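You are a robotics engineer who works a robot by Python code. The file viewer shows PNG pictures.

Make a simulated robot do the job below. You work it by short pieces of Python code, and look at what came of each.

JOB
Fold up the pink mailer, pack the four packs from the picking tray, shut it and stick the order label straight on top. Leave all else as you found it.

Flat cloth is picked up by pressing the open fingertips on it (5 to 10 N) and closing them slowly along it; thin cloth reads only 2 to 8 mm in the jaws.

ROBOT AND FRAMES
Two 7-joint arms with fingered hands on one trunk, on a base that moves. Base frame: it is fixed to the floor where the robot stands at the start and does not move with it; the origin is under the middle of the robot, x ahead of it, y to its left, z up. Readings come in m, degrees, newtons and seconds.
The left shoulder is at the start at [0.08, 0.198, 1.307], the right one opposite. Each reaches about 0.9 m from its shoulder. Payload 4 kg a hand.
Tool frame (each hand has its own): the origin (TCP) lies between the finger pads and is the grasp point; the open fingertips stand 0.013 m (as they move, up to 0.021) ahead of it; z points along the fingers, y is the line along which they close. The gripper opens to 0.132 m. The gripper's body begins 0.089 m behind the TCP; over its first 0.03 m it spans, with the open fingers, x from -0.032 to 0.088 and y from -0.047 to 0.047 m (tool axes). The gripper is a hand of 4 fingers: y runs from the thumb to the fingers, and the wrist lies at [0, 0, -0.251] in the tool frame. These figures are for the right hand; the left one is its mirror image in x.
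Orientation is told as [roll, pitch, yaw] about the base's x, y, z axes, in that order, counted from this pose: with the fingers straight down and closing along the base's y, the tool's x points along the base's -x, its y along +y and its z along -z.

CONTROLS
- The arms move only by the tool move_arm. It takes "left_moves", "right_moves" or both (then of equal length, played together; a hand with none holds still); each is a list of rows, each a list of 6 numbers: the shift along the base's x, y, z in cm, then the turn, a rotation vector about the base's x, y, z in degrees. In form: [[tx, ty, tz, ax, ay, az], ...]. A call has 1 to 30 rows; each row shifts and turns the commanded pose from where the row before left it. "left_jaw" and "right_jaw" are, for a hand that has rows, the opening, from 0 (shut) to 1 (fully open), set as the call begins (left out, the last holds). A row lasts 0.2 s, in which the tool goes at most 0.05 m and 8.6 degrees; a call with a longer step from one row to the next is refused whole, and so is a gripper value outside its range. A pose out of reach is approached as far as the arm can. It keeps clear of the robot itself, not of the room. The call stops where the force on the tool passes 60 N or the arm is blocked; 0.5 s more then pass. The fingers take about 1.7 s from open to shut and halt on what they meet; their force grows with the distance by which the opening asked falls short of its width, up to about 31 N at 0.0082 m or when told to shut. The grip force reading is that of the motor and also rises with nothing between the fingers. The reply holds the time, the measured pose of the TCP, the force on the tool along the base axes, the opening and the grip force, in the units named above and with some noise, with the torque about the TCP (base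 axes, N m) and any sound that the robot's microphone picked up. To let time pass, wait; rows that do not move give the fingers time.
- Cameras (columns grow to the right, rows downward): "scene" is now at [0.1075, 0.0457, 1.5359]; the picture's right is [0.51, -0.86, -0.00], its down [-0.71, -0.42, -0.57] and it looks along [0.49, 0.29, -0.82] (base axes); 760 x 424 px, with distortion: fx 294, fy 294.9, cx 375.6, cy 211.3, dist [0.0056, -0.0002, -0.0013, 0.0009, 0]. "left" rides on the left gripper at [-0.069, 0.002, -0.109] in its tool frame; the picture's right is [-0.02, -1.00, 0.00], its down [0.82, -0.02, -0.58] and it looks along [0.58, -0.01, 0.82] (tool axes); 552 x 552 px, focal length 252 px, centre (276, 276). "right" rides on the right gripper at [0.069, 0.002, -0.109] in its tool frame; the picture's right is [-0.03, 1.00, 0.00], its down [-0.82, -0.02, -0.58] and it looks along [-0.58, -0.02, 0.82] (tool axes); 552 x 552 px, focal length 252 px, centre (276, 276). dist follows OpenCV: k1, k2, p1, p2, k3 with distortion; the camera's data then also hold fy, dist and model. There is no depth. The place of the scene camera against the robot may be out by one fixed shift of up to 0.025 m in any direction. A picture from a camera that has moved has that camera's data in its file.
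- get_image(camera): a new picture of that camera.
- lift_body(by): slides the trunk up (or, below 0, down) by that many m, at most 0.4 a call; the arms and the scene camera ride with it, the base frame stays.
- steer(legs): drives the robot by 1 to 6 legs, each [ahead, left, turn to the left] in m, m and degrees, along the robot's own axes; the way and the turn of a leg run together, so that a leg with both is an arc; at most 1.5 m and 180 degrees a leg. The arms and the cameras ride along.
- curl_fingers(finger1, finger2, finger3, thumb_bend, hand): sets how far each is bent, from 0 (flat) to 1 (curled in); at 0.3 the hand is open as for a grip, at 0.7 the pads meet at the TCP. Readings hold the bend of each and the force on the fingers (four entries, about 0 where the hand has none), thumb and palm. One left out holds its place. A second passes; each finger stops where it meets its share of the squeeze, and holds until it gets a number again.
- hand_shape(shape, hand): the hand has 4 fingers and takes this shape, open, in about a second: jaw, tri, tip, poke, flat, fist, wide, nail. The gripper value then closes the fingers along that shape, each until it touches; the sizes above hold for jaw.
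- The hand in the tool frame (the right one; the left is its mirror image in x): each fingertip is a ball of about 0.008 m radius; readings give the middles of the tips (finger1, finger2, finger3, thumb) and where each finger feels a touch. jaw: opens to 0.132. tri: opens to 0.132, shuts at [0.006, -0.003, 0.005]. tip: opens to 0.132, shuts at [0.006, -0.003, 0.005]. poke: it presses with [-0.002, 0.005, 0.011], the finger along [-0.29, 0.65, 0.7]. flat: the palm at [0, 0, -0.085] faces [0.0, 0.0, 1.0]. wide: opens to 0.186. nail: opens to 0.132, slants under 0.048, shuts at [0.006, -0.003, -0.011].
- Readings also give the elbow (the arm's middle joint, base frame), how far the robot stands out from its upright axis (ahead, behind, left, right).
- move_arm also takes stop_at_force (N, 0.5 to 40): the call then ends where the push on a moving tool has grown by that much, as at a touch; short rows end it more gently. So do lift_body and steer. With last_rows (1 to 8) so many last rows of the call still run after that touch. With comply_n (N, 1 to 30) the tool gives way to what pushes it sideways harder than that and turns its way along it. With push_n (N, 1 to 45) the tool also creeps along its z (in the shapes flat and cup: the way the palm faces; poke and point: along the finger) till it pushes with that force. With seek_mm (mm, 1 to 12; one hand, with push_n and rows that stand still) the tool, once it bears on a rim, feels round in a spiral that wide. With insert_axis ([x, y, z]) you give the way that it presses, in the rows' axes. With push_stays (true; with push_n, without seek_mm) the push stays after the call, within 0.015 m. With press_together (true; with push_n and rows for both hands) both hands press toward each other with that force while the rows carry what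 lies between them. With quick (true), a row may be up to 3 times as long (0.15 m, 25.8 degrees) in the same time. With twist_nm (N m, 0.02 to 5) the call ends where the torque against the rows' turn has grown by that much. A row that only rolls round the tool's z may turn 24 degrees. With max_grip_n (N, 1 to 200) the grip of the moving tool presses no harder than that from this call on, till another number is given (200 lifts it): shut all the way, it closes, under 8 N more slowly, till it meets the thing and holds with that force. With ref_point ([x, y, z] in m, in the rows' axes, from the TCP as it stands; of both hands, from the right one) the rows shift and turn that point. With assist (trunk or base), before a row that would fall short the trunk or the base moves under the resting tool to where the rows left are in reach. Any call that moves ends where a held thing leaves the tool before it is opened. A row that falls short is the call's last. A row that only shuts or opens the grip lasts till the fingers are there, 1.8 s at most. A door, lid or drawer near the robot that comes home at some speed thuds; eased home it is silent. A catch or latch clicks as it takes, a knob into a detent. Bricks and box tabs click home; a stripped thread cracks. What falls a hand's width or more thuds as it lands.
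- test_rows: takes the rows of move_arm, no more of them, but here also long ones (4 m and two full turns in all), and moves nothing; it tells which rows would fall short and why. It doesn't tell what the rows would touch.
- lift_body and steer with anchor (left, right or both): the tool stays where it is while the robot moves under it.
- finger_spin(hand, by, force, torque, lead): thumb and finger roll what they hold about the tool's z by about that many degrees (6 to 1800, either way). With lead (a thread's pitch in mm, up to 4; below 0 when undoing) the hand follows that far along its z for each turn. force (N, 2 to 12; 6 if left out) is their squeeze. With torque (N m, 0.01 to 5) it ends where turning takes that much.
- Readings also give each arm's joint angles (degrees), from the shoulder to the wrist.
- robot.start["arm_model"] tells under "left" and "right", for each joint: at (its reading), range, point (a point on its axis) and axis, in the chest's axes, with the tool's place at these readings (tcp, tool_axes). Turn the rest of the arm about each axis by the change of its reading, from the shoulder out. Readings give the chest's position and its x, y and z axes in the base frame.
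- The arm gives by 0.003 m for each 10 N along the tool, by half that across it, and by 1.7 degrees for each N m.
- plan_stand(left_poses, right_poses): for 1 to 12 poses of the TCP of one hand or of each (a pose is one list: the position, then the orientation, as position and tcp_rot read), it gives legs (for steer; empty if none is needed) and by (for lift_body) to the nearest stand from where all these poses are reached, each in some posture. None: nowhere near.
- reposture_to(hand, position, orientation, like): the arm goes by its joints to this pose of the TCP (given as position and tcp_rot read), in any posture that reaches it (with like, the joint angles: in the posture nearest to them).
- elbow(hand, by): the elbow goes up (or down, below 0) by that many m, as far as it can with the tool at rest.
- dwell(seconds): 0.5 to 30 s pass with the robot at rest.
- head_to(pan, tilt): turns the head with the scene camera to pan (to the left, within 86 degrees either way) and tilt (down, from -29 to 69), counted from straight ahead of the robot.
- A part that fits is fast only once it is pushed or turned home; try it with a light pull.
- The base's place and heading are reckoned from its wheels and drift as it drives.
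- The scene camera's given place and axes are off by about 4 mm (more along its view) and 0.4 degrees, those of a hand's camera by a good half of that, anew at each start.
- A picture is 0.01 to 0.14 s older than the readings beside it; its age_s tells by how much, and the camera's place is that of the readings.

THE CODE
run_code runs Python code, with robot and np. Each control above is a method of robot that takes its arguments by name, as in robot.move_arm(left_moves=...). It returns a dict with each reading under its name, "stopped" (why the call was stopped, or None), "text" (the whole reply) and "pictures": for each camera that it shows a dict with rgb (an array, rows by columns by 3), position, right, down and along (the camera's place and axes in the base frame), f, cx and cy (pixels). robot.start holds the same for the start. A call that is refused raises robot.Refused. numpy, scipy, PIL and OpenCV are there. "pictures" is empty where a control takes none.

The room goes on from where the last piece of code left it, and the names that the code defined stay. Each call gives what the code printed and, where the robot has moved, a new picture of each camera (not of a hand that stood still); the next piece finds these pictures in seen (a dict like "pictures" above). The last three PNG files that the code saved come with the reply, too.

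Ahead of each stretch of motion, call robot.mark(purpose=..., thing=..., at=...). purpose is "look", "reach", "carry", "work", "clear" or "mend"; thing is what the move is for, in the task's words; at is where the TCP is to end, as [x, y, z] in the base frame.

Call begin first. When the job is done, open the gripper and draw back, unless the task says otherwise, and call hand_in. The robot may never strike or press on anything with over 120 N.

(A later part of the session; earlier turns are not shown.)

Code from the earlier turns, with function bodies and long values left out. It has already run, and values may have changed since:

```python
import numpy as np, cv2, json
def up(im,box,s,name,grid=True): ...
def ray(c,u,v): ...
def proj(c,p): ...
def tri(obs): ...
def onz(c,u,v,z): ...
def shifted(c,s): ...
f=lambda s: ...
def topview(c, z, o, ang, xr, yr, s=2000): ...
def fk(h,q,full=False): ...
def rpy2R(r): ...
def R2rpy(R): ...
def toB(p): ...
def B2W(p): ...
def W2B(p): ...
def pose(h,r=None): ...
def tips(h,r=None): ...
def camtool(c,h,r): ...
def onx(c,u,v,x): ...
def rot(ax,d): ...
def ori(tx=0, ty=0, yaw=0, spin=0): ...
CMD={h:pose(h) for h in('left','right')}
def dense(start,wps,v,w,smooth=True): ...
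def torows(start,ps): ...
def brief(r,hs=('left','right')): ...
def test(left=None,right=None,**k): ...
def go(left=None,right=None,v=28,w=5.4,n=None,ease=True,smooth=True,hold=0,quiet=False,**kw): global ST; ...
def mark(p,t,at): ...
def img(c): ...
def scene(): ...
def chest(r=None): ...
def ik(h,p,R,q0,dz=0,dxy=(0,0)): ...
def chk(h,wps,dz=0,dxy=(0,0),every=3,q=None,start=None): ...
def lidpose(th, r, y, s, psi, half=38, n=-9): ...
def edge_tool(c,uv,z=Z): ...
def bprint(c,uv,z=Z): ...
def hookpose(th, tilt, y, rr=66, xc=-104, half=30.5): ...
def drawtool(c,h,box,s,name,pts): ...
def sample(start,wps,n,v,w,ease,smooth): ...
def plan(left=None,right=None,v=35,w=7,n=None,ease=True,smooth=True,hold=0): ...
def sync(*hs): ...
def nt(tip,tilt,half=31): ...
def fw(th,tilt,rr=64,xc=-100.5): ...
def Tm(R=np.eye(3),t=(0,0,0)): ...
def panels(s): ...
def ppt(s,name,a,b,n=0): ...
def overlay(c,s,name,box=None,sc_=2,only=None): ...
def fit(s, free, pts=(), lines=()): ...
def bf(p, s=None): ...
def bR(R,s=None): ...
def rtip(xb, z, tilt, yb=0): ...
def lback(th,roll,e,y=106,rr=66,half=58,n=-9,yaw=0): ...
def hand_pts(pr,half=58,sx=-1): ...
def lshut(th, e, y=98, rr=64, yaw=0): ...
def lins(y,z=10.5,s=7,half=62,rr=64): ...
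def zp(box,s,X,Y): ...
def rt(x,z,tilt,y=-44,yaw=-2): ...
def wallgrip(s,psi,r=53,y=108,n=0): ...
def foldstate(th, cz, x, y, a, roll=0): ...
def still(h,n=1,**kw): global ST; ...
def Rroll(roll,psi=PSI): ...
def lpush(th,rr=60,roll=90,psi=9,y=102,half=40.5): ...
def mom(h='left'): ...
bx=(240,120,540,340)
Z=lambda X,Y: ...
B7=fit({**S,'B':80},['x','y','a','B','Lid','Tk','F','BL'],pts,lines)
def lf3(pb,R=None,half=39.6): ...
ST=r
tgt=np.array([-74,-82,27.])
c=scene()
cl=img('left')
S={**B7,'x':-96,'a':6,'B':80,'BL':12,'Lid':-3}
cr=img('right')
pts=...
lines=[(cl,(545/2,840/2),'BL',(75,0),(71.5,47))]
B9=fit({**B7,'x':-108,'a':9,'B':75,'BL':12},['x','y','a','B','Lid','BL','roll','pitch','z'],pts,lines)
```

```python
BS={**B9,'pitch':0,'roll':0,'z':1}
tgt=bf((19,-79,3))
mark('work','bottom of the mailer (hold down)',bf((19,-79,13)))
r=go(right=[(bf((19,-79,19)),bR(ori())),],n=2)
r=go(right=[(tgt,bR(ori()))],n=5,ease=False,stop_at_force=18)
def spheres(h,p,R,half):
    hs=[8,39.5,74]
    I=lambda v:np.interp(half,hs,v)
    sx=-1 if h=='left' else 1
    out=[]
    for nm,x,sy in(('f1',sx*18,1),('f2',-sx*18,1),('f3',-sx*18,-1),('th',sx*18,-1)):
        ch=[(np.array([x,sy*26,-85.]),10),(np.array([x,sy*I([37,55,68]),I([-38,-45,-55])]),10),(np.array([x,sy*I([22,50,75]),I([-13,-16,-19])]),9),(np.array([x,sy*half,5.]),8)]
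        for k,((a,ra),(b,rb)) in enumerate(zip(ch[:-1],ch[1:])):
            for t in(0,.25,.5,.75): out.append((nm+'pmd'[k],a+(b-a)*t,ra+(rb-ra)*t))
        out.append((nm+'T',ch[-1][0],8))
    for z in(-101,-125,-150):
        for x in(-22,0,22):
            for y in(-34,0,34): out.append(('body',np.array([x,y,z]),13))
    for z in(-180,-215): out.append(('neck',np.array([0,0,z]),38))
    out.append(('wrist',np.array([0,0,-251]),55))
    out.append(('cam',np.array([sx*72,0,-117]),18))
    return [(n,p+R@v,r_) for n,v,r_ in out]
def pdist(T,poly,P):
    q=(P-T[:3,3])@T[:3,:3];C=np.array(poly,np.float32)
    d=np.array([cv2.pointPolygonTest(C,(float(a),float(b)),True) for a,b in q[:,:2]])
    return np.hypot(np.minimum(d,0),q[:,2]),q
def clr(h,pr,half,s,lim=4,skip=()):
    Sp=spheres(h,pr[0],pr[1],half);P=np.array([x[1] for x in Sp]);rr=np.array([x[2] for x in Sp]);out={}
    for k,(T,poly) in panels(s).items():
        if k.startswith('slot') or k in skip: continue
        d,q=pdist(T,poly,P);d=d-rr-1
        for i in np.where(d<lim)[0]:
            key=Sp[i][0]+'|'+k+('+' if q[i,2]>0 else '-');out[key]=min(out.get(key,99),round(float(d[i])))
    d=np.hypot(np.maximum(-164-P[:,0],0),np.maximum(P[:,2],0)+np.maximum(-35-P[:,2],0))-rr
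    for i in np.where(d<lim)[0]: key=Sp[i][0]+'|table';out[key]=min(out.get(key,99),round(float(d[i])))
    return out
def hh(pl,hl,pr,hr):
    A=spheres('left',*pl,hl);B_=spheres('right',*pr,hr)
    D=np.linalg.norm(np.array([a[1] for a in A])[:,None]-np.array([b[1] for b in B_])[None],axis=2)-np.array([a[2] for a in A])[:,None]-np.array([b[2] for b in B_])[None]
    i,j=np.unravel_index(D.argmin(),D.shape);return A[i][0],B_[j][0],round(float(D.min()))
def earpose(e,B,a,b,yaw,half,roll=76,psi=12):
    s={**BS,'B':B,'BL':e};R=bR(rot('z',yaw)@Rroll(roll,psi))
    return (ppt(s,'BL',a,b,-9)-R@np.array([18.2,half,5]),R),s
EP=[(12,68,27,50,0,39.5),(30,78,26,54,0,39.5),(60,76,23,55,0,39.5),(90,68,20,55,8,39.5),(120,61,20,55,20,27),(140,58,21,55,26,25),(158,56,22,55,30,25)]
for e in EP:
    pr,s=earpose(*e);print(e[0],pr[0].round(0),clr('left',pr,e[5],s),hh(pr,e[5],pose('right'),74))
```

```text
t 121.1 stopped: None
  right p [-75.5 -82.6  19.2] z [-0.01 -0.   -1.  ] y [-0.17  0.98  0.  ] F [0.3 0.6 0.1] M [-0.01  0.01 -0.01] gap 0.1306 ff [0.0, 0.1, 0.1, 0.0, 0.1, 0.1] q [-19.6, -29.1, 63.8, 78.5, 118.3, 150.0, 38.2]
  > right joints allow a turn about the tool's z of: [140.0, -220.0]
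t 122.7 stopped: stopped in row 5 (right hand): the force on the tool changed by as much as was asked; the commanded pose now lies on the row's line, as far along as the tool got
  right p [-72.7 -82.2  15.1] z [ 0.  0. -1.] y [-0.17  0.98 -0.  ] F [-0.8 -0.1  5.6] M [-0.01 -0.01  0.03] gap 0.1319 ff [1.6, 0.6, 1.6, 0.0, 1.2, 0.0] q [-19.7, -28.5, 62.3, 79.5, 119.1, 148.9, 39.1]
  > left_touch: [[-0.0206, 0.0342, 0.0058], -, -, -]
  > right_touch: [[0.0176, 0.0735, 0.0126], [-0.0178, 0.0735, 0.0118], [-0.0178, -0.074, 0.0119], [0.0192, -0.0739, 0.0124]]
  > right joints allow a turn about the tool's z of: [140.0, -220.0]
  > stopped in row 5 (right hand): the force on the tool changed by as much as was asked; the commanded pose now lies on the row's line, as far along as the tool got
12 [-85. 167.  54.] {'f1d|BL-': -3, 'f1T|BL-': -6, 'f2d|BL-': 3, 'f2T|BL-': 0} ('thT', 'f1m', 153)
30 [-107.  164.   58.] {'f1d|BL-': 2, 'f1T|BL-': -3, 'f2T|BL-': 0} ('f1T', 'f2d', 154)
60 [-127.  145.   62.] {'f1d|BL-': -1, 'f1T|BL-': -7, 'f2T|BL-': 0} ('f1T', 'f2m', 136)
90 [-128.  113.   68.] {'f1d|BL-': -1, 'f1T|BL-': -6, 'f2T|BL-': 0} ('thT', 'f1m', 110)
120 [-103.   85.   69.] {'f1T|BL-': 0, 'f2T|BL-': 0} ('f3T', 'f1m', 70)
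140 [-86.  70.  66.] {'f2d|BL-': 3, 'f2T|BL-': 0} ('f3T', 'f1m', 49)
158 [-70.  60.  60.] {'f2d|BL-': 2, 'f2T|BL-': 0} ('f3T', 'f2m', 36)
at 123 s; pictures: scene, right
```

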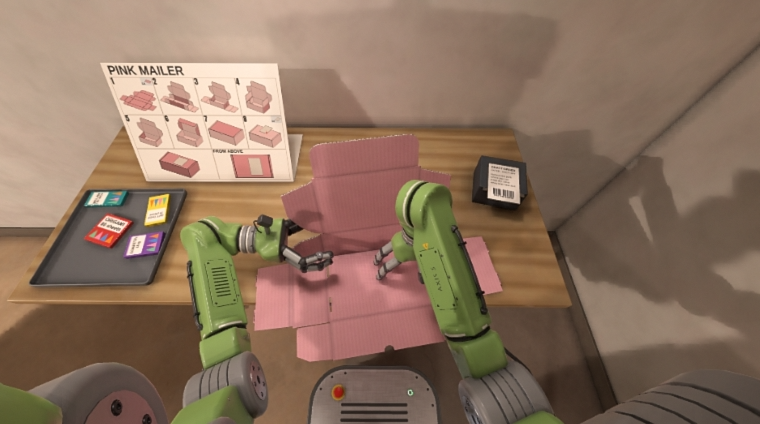

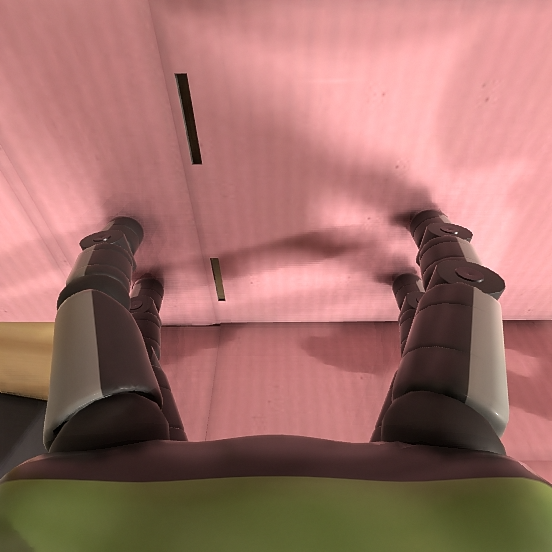

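```python
p,R=pose('right');CMD['right']=(p+[0,0,-0.5],R)
r=go(right=[(p+[0,0,-6],bR(ori()))],n=2)
EP=[(8,68,26,46,0,39.5,72,12),(30,78,26,54,0,39.5,78,8),(60,76,23,55,0,39.5,78,3),(90,68,20,55,8,39.5,78,2),(120,61,20,55,20,27,76,4),(140,58,21,55,26,25,76,7),(158,56,22,55,30,25,76,9)]
W=[]
for e in EP:
    pr,s=earpose(*e);W.append(pr);print(e[0],pr[0].round(0),clr('left',pr,e[5],s),hh(pr,e[5],pose('right'),74))
w0=(bf((76,135,60)),bR(Rroll(76,11)))
print(clr('left',w0,39.5,{**BS,'B':68}))
q=chk('left',[w0]+W)
```

```text
t 123.6 stopped: None
  right p [-73.6 -81.4  14.1] z [ 0.01  0.   -1.  ] y [-0.17  0.99  0.  ] F [-3.2 -2.1 14.6] M [-0.1   0.02  0.02] gap 0.1318 ff [2.8, 4.2, 2.3, 0.0, 5.2, 0.0] q [-19.7, -28.1, 61.4, 79.9, 119.7, 148.3, 39.7]
  > left_touch: [[-0.0206, 0.0339, 0.0061], -, -, -]
  > right_touch: [[0.0179, 0.0731, 0.0112], [-0.0183, 0.0743, 0.0111], [-0.0181, -0.0747, 0.0112], [0.0185, -0.0767, 0.0116]]
  > right joints allow a turn about the tool's z of: [140.0, -230.0]
8 [-79. 165.  54.] {'f1d|BL-': -1, 'f1T|BL-': -3, 'f2d|BL-': 3, 'f2T|BL-': 0} ('thT', 'f2m', 149)
30 [-108.  165.   57.] {'f1d|BL-': 2, 'f1T|BL-': -3, 'f2T|BL-': 0} ('thT', 'f1m', 155)
60 [-128.  147.   60.] {'f1d|BL-': 3, 'f1T|BL-': -2, 'f2T|BL-': 0} ('f2T', 'f2d', 139)
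90 [-130.  116.   66.] {'f1T|BL-': 0, 'f2T|BL-': 0} ('f3T', 'f1d', 112)
120 [-104.   87.   68.] {'f2T|BL-': 0} ('f3T', 'f1m', 69)
140 [-87.  71.  65.] {'f2d|BL-': 3, 'f2T|BL-': 0} ('f3T', 'f1m', 48)
158 [-71.  61.  60.] {'f2d|BL-': 2, 'f2T|BL-': 0} ('f3T', 'f2m', 35)
{}
0 [-51. 115.  72.] [  27.  -12.   33.   71.  140. -147.   63.]  elb [-344.  223.  139.] wr [-71. 362. 113.]
3 [-74. 163.  55.] [  35.  -19.   48.   57.  148. -163.   81.]  elb [-347.  232.  159.] wr [-101.  408.  104.]
6 [-129.  139.   62.] [  41.  -44.   84.   28.  143. -157.   54.]  elb [-382.  209.  221.] wr [-179.  385.   73.]
9 [-106.   89.   68.] [  33.  -65.   82.   52.  122. -115.   31.]  elb [-452.  160.  227.] wr [-224.  310.   85.]
11 [-71.  61.  60.] [ 19. -65.  70.  70. 110. -83.  25.]  elb [-492.  163.  212.] wr [-223.  257.   98.]
at 124 s; pictures: scene
```

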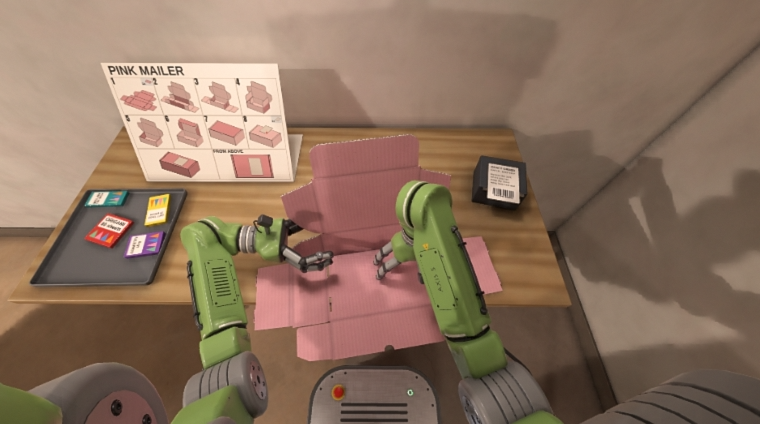

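```python
EP=[(8,68,26,46,10,39.5,72,12),(30,78,26,54,12,39.5,78,8),(60,76,23,55,14,39.5,78,3),(90,68,20,55,16,39.5,78,2),(120,61,20,55,22,27,76,4),(140,58,21,55,27,25,76,7),(158,56,22,55,30,25,76,9)]
W=[]
for e in EP:
    pr,s=earpose(*e);W.append(pr);print(e[0],pr[0].round(0),clr('left',pr,e[5],s))
w0=(bf((76,132,60)),bR(rot('z',5)@Rroll(76,11)))
mark('work','left back ear of the mailer',W[-1][0])
pr_=CMD['right'];r=go(left=[w0]+W[:4],right=[(pr_[0]+[0,0,-4],pr_[1])],v=20,w=5)
c=scene();cl=img('left')
S={**BS,'B':68,'BL':90}
overlay(c,S,'a.png',bx,5);overlay(cl,S,'c.png',None,2)
```

```text
8 [-78. 159.  54.] {'f1d|BL-': 0, 'f1T|BL-': -2, 'f2d|BL-': 2, 'f2T|BL-': 0}
30 [-106.  158.   57.] {'f1d|BL-': 3, 'f1T|BL-': -1, 'f2d|BL-': 4, 'f2T|BL-': 0}
60 [-127.  139.   60.] {'f1T|BL-': -1, 'f2T|BL-': 0}
90 [-129.  111.   66.] {'f1T|BL-': 1, 'f2T|BL-': 0}
120 [-104.   87.   68.] {'f2T|BL-': 0}
140 [-87.  71.  65.] {'f2d|BL-': 3, 'f2T|BL-': 0}
158 [-71.  61.  60.] {'f2d|BL-': 2, 'f2T|BL-': 0}
t 127.2 stopped: None
  left p [-127.5  111.3   66. ] z [ 0.44 -0.9  -0.03] y [ 0.88  0.44 -0.2 ] F [-0.5  0.3  1.6] M [ 0.07 -0.    0.  ] gap 0.0641 ff [0.1, 1.0, 0.1, 0.1, 0.0, 0.1] q [41.2, -38.8, 32.5, 89.4, 135.2, -132.9, 53.1]
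  right p [-73.5 -81.6  13.8] z [ 0.01  0.   -1.  ] y [-0.17  0.99  0.  ] F [-0.3 -2.5 22. ] M [-0.07  0.07  0.05] gap 0.1315 ff [7.1, 3.8, 5.3, 0.1, 6.3, 0.0] q [-19.7, -27.9, 61.2, 79.8, 119.7, 148.1, 39.7]
  > left_touch: [-, [0.0228, 0.0421, 0.0151], -, -]
  > right_touch: [[0.0188, 0.0771, 0.011], [-0.018, 0.0747, 0.0109], [-0.0172, -0.0749, 0.0115], [0.0198, -0.0786, 0.0112]]
  > left joints allow a turn about the tool's z of: [230.0, -20.0]
  > right joints allow a turn about the tool's z of: [140.0, -230.0]
at 127 s; pictures: scene, left, a.png, c.png
```

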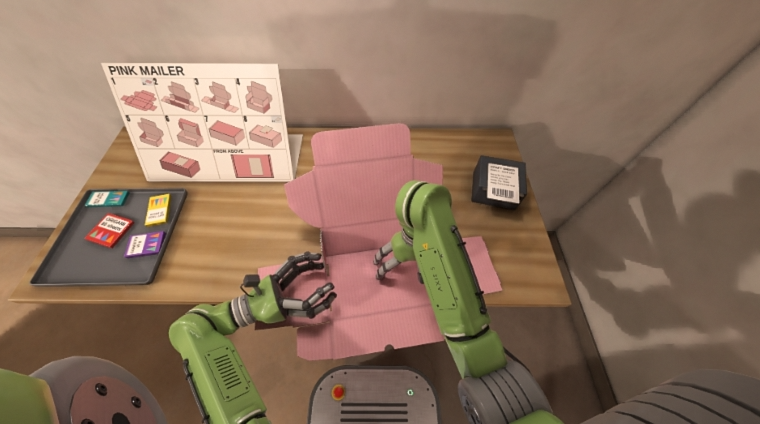

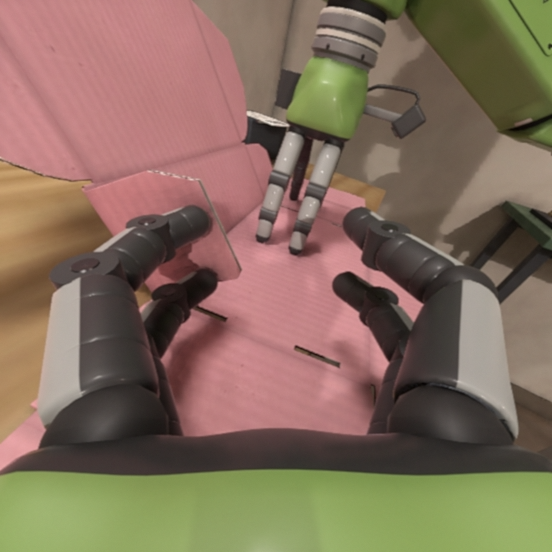

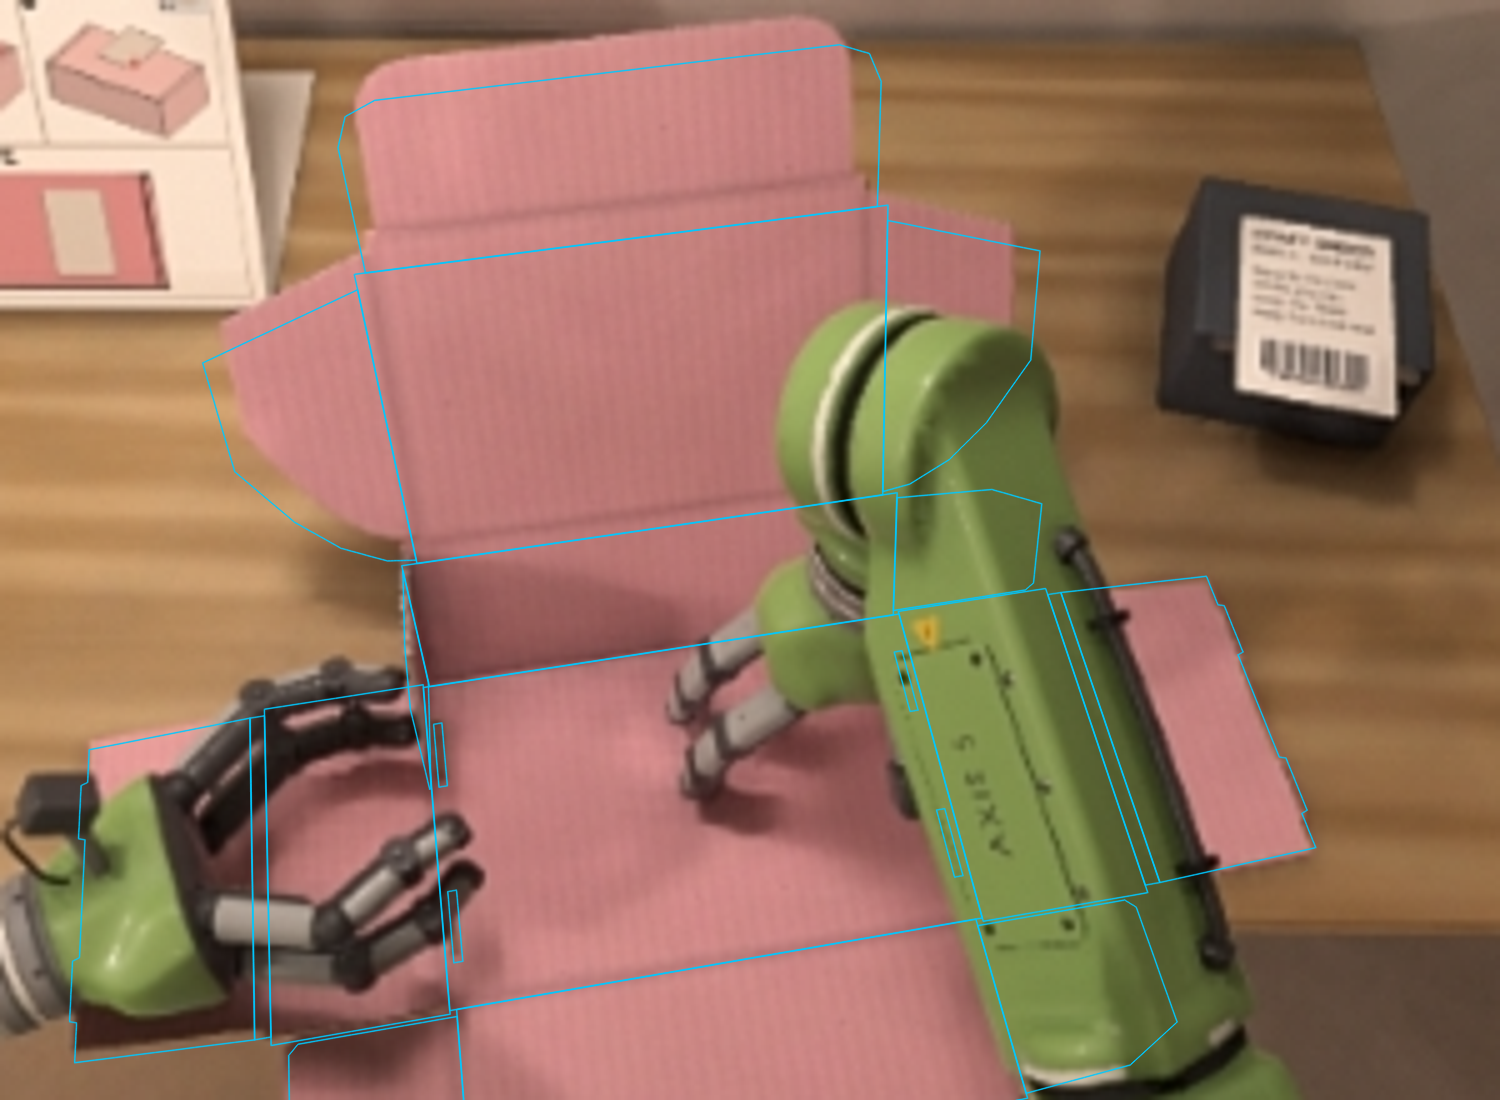

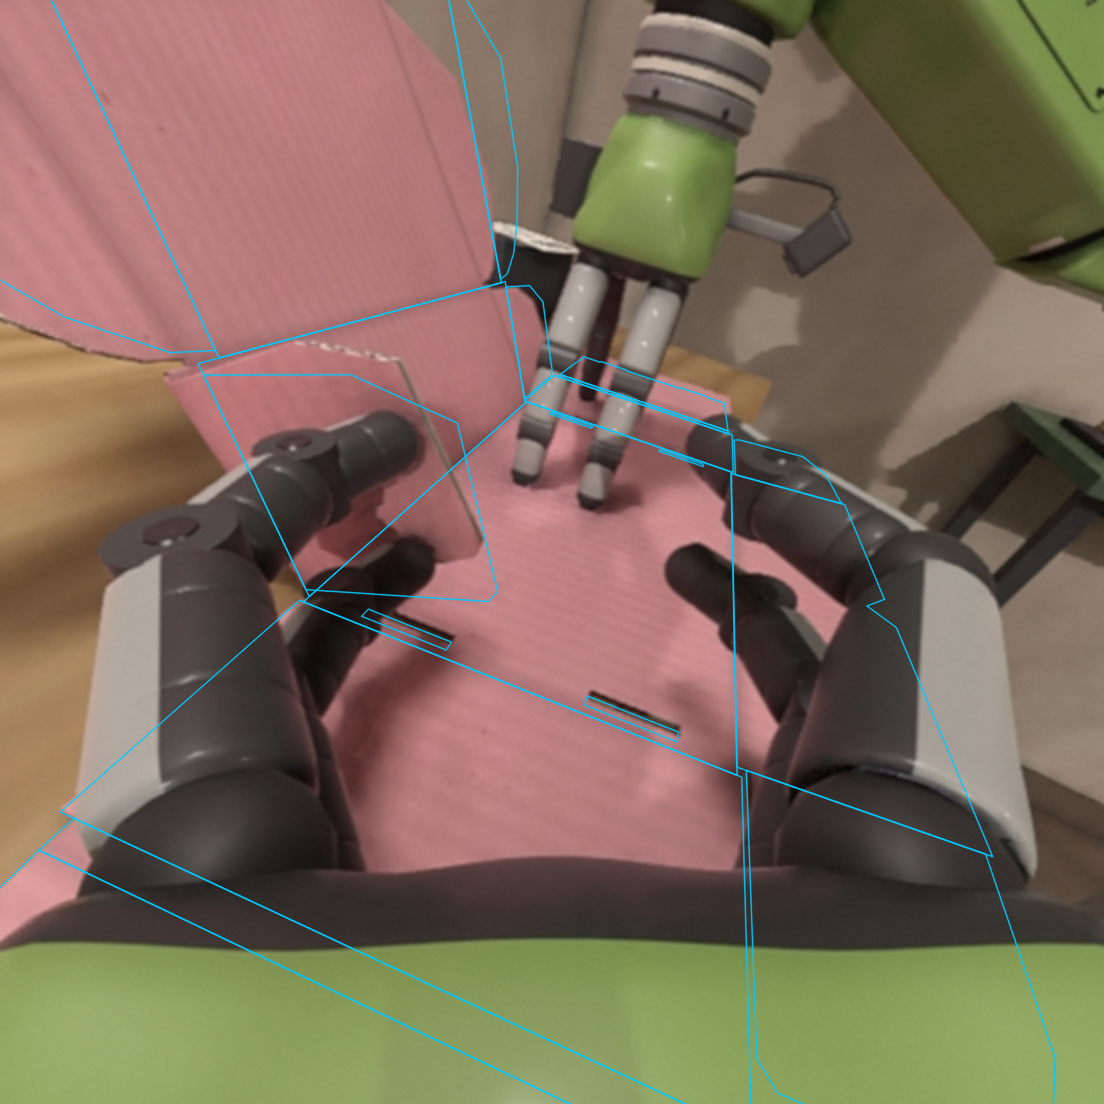

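```python
EP=[(115,56,19,54,22,27,70,4),(138,52,21,54,27,25,68,7),(158,49,22,54,30,25,66,9)]
W=[]
for e in EP:
    pr,s=earpose(*e);W.append(pr);print(e[0],pr[0].round(0),clr('left',pr,e[5],s),hh(pr,e[5],pose('right'),74))
r=go(left=W,v=14,w=5,hold=1,left_jaw=34/132)
c=scene();cl=img('left')
S={**BS,'B':49,'BL':158}
overlay(c,S,'a.png',bx,5);overlay(cl,S,'c.png',None,2)
```

```text
115 [-99.  94.  73.] {'f2T|BL-': 0} ('f3T', 'f1m', 74)
138 [-80.  76.  71.] {'f2d|BL-': 3, 'f2T|BL-': 0} ('f3T', 'f1m', 54)
158 [-63.  65.  64.] {'f2d|BL-': 1, 'f2T|BL-': 0} ('f3T', 'f2m', 38)
t 128.7 stopped: None
  left p [-91.6  87.6  71.8] z [ 0.53 -0.85 -0.08] y [ 0.78  0.52 -0.35] F [-1.3  0.3  1.4] M [0.02 0.05 0.  ] gap 0.0348 ff [0.1, 0.8, 0.1, 0.0, 0.0, 0.0] q [31.1, -41.7, 32.8, 94.5, 120.1, -107.9, 50.7]
  > left_touch: [-, [0.0234, 0.0259, 0.0151], -, -]
  > left hand out of reach, approached as far as the arm can: row 5 (row 5: the arm would meet the robot's body; short by 0.013 m and 2.0 degrees)
  > right_touch: [[0.019, 0.0774, 0.0104], [-0.0171, 0.075, 0.0109], [-0.0173, -0.0761, 0.0114], [0.0203, -0.0778, 0.0104]]
  > left joints allow a turn about the tool's z of: [0.0, -10.0]
at 129 s; pictures: scene, left, a.png, c.png
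```

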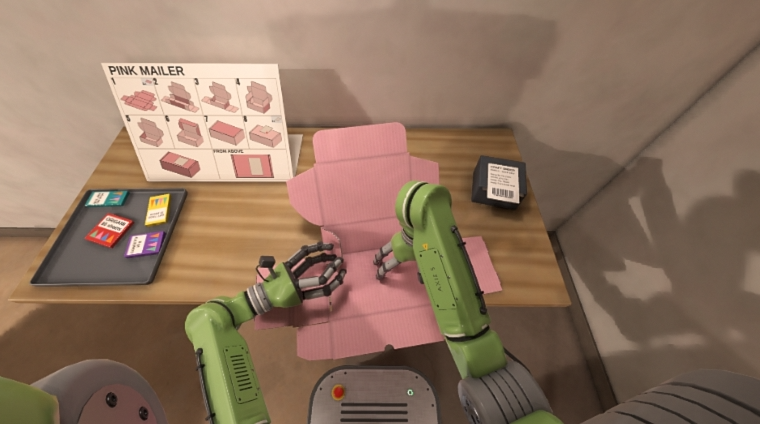

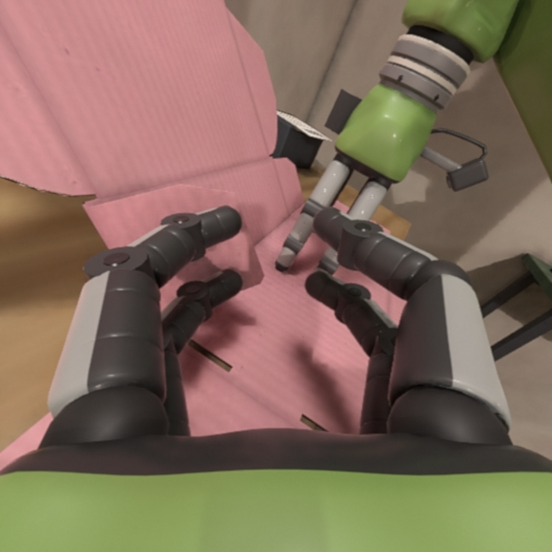

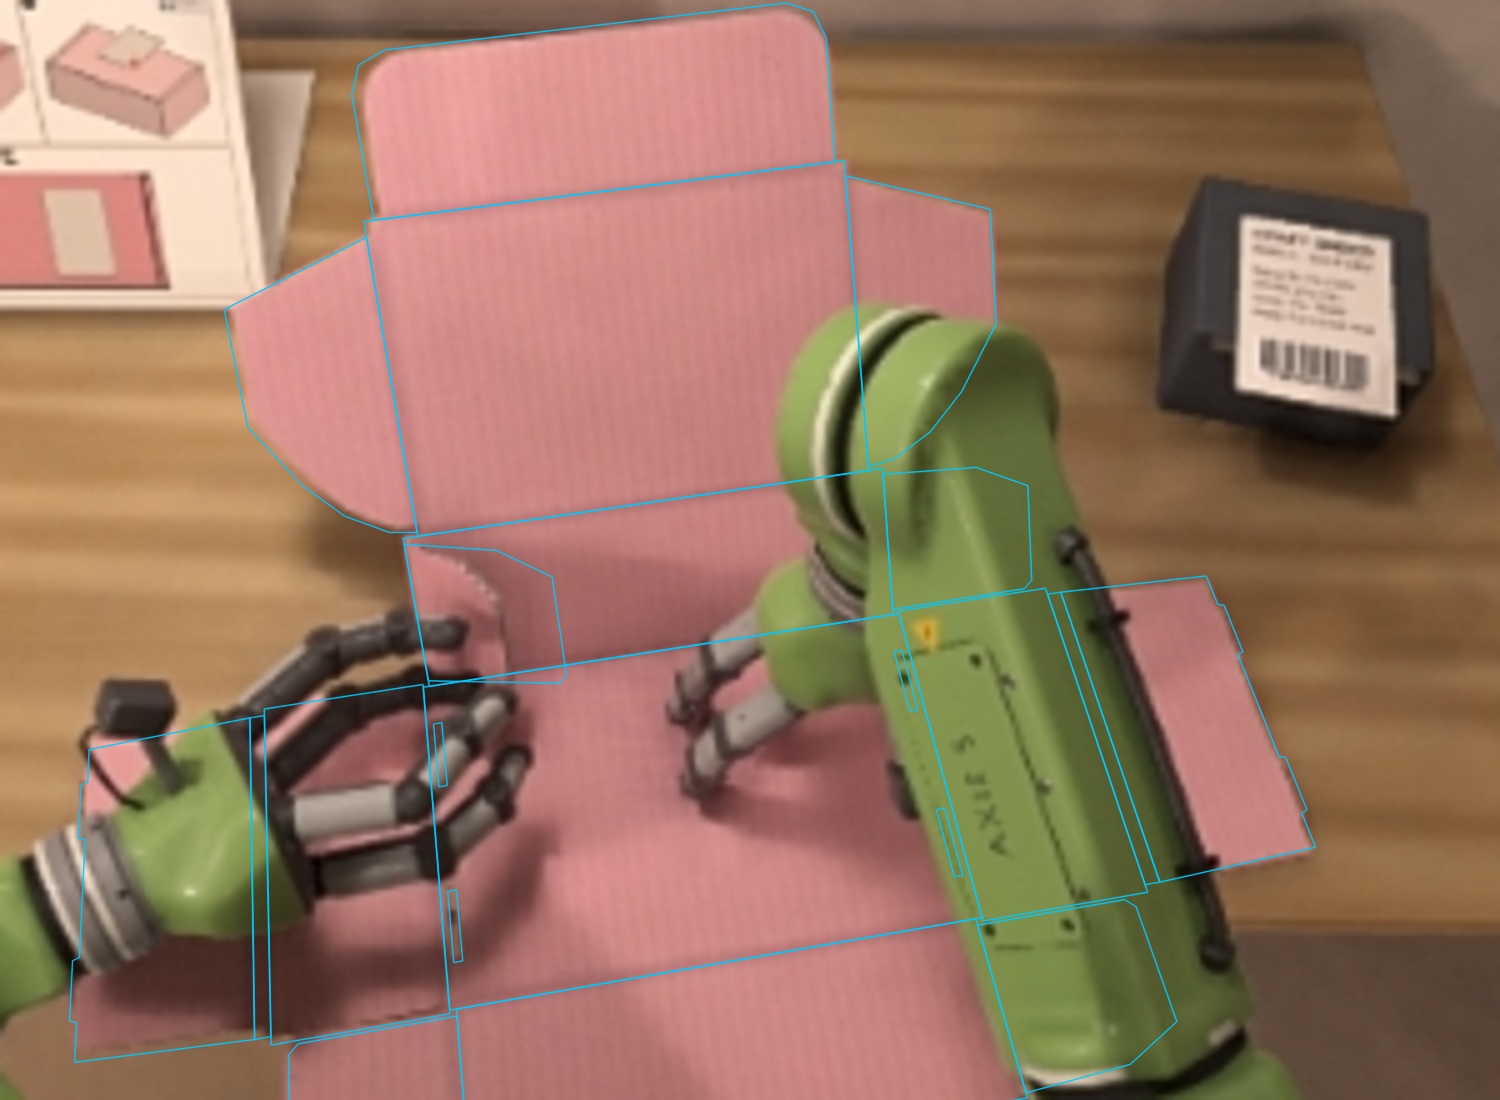

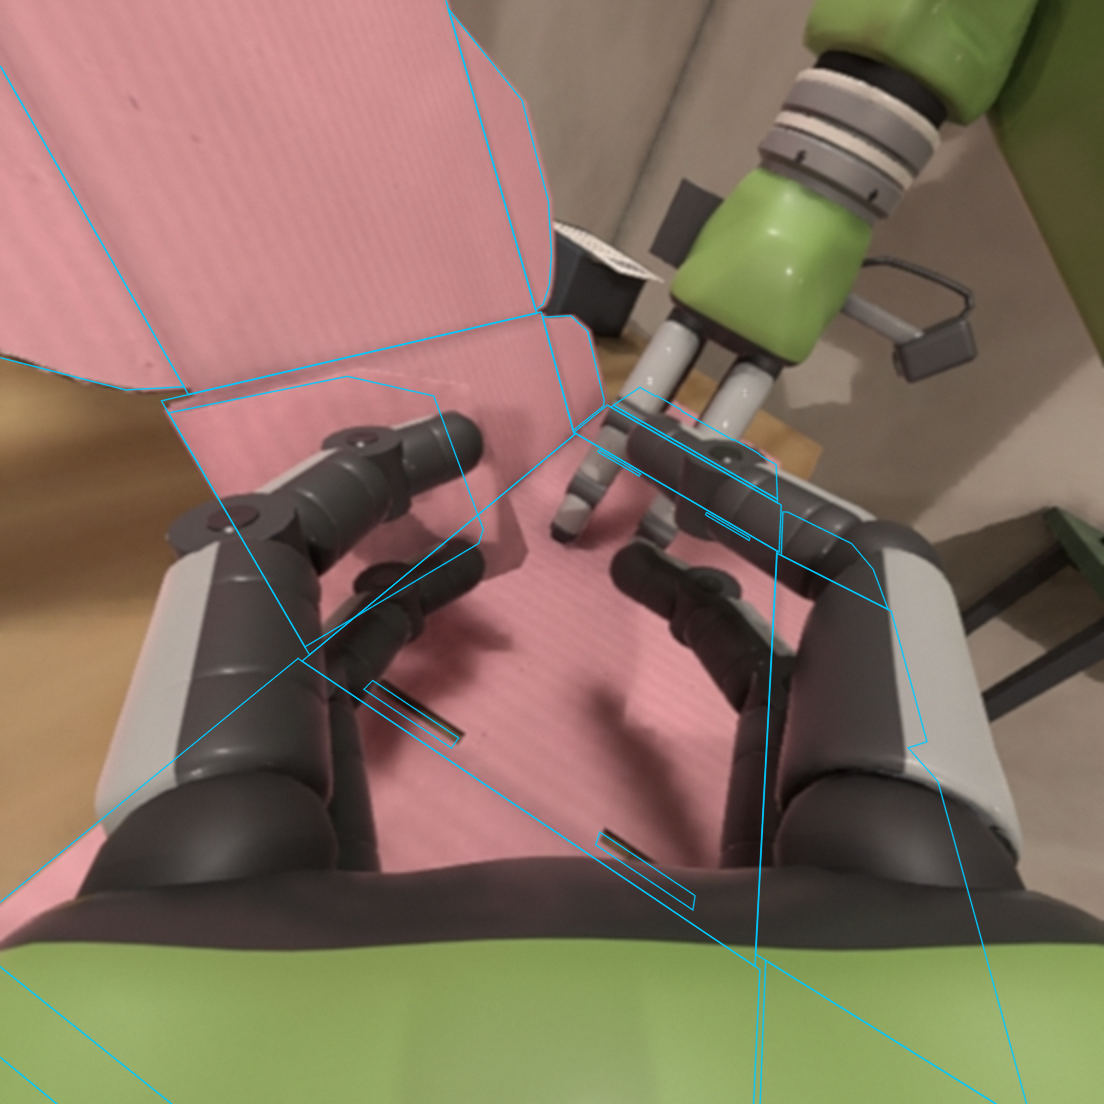

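```python
def go(left=None,right=None,v=28,w=5.4,n=None,ease=True,smooth=True,hold=0,quiet=False,**kw):
    global ST
    pl=plan(left,right,v,w,n,ease,smooth,hold)
    N=len(list(pl.values())[0][0])
    for i in range(0,N,30):
        r=robot.move_arm(**{h+'_moves':x[0][i:i+30] for h,x in pl.items()},**kw);ST=r
        if r['stopped'] or 'out of reach' in r['text']: break
    for h,x in pl.items():
        CMD[h]=pose(h,r) if (r['stopped'] or 'push_n' in kw or 'comply_n' in kw or h+' hand out of reach' in r['text']) else x[1]
    if not quiet: brief(r,tuple(pl))
    return r
sync('left');print(W2B(ST['left_elbow']))
mark('work','left back ear of the mailer',pose('left')[0])
r=robot.steer(legs=[[-0.16,0,0]],anchor='both');ST=r;brief(r);print(r['robot x, y, heading'] if 'robot x, y, heading' in r else '')
c=scene();cl=img('left');cr=img('right')
S={**BS,'B':50,'BL':126}
bx=(240,70,540,290)
overlay(c,S,'a.png',bx,5);overlay(cl,S,'c.png',None,2);overlay(cr,S,'d.png',None,2)
```

```text
[-481.3873  143.6306  150.3   ]
t 132.5 stopped: None
  left p [-91.6  88.2  71.1] z [ 0.53 -0.85 -0.08] y [ 0.78  0.52 -0.35] F [-1.3  0.3 -0.2] M [0.02 0.   0.02] gap 0.0347 ff [0.0, 0.7, 0.0, 0.1, 0.0, 0.0] q [17.3, -13.8, 30.1, 72.4, 112.3, -89.9, 46.9]
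  right p [-73.6 -82.2  14.7] z [ 0. -0. -1.] y [-0.17  0.99 -0.  ] F [-2.5  0.1 19.9] M [-0.2   0.21  0.04] gap 0.1317 ff [6.8, 2.3, 2.0, 0.0, 9.1, 0.0] q [-13.5, 12.0, 41.2, 53.7, 128.9, 135.8, 42.8]
  > left_touch: [-, [0.0227, 0.0251, 0.0145], -, -]
  > right_touch: [[0.0181, 0.0768, 0.0105], [-0.0179, 0.0737, 0.0113], [-0.0175, -0.0733, 0.0118], [0.0189, -0.0763, 0.0125]]
[-0.1344, 0.1747, 19.2]
at 133 s; pictures: scene, a.png, c.png, d.png
```

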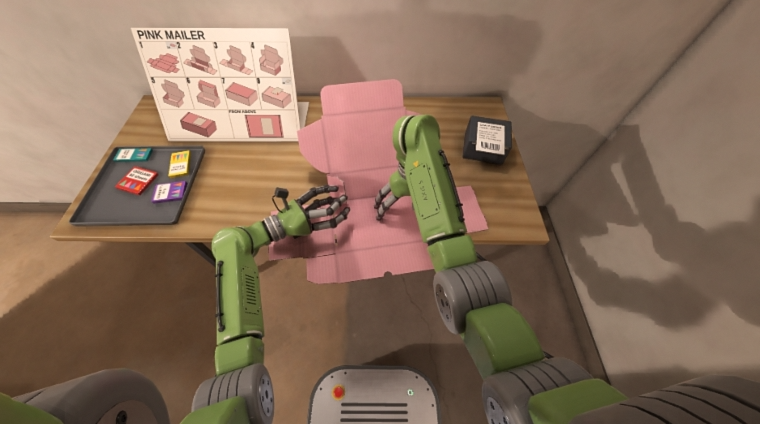

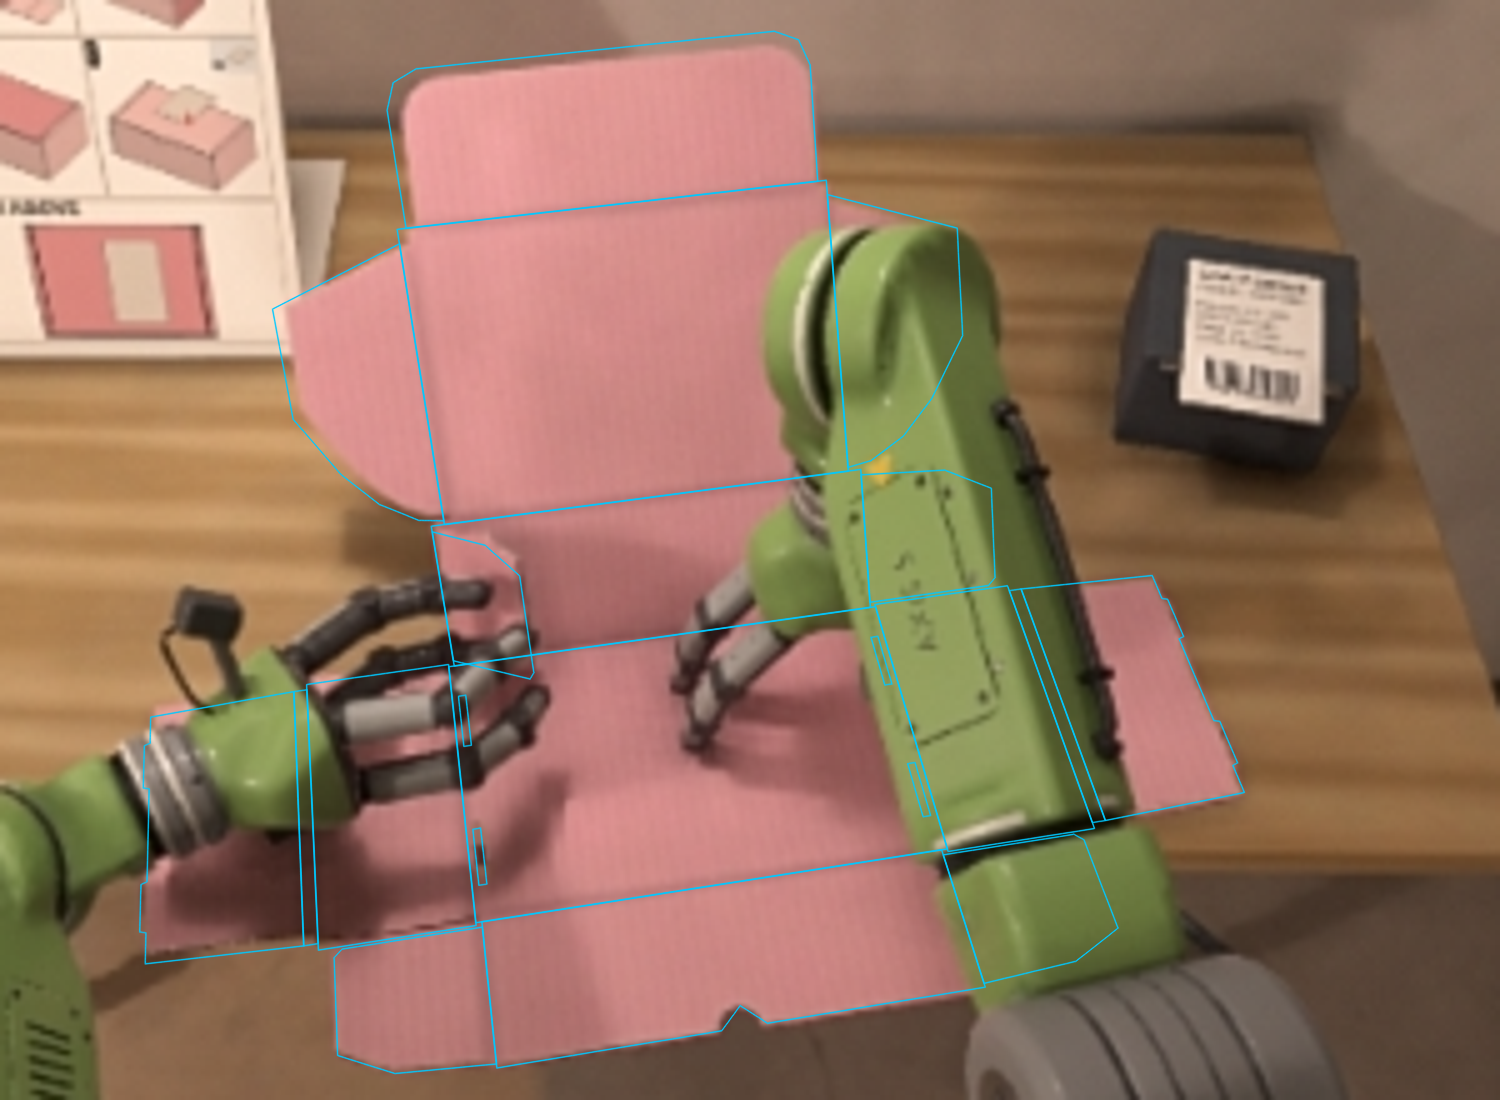

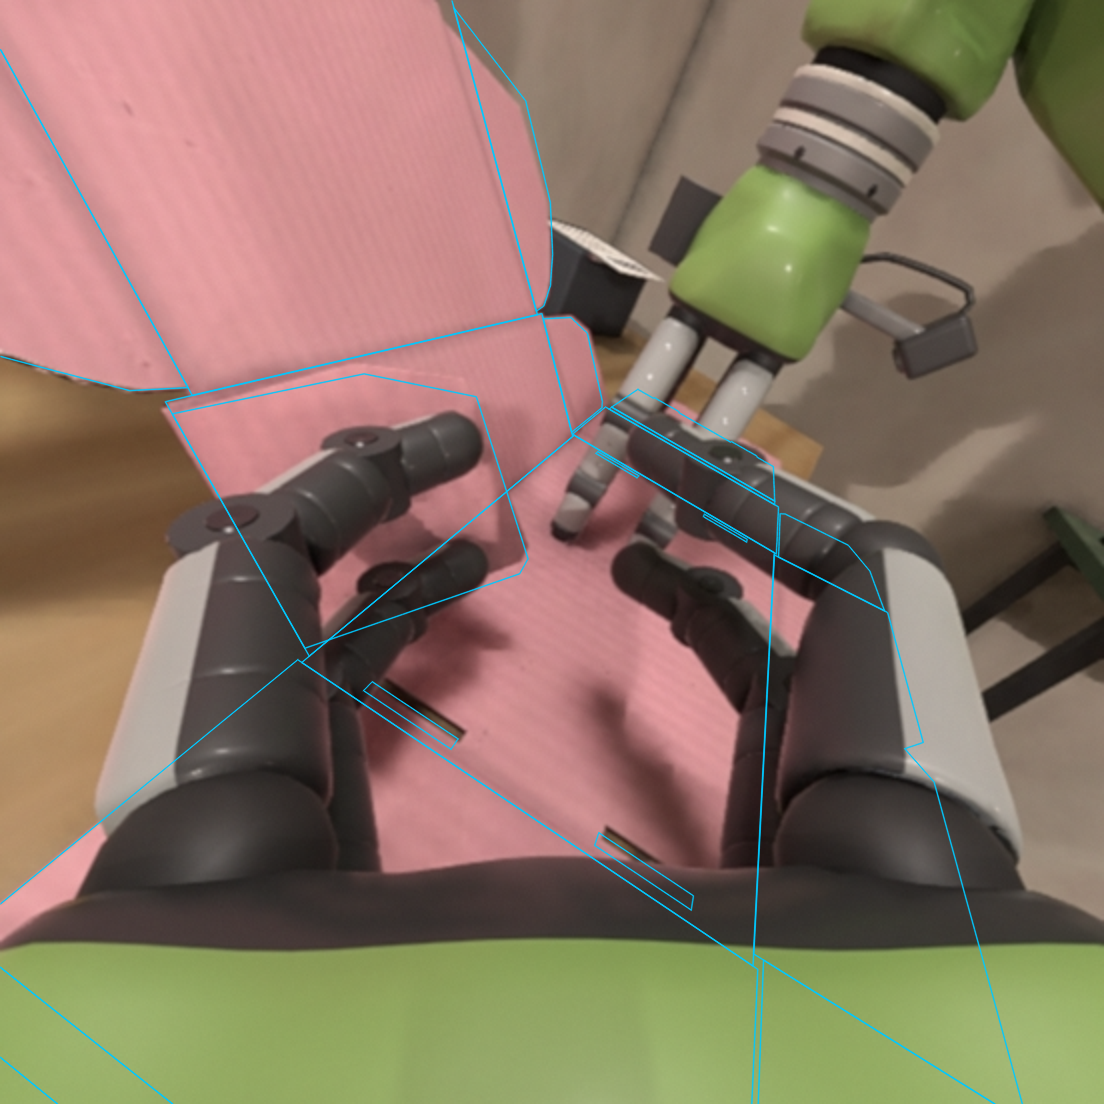

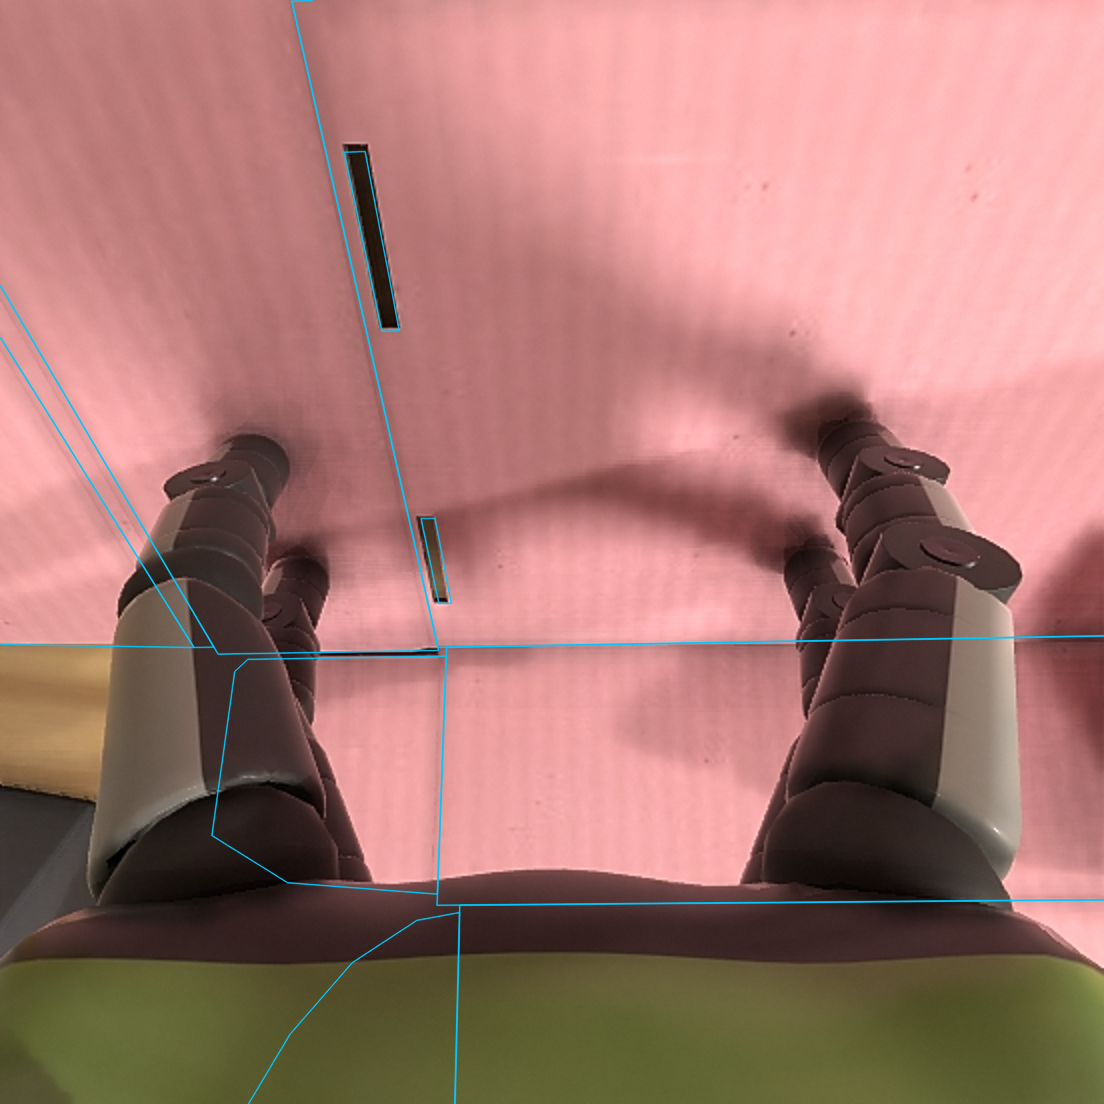

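```python
sync('left')
EP=[(142,48,18,54,28,25,66,7),(162,46,19,54,31,25,64,9)]
W=[]
for e in EP:
    pr,s=earpose(*e);W.append(pr);print(e[0],pr[0].round(0),clr('left',pr,e[5],s),hh(pr,e[5],pose('right'),74))
mark('work','left back ear of the mailer',W[-1][0])
r=go(left=W,v=12,w=5,hold=1)
c=scene();cl=img('left')
S={**BS,'B':46,'BL':162}
overlay(c,S,'a.png',bx,5);overlay(cl,S,'c.png',None,2)
```

```text
142 [-76.  74.  69.] {'f2d|BL-': 3, 'f2T|BL-': 0} ('f3T', 'f1m', 51)
162 [-60.  64.  60.] {'f2d|BL-': 1, 'f2T|BL-': 0} ('f3T', 'f2m', 35)
t 135.1 stopped: None
  left p [-61.1  63.3  60.5] z [ 0.59 -0.79 -0.14] y [ 0.68  0.59 -0.44] F [-1.8 -0.5  0.7] M [-0.    0.05  0.  ] gap 0.0346 ff [0.1, 0.8, 0.0, 0.0, 0.0, 0.1] q [11.0, -13.8, 31.3, 72.3, 102.4, -76.1, 51.4]
  > left_touch: [-, [0.0229, 0.0306, 0.0099], -, -]
  > right_touch: [[0.0181, 0.0744, 0.0117], [-0.0183, 0.0729, 0.012], [-0.018, -0.074, 0.0125], [0.0192, -0.0727, 0.0125]]
  > left joints allow a turn about the tool's z of: [220.0, -130.0]
at 135 s; pictures: scene, left, a.png, c.png
```

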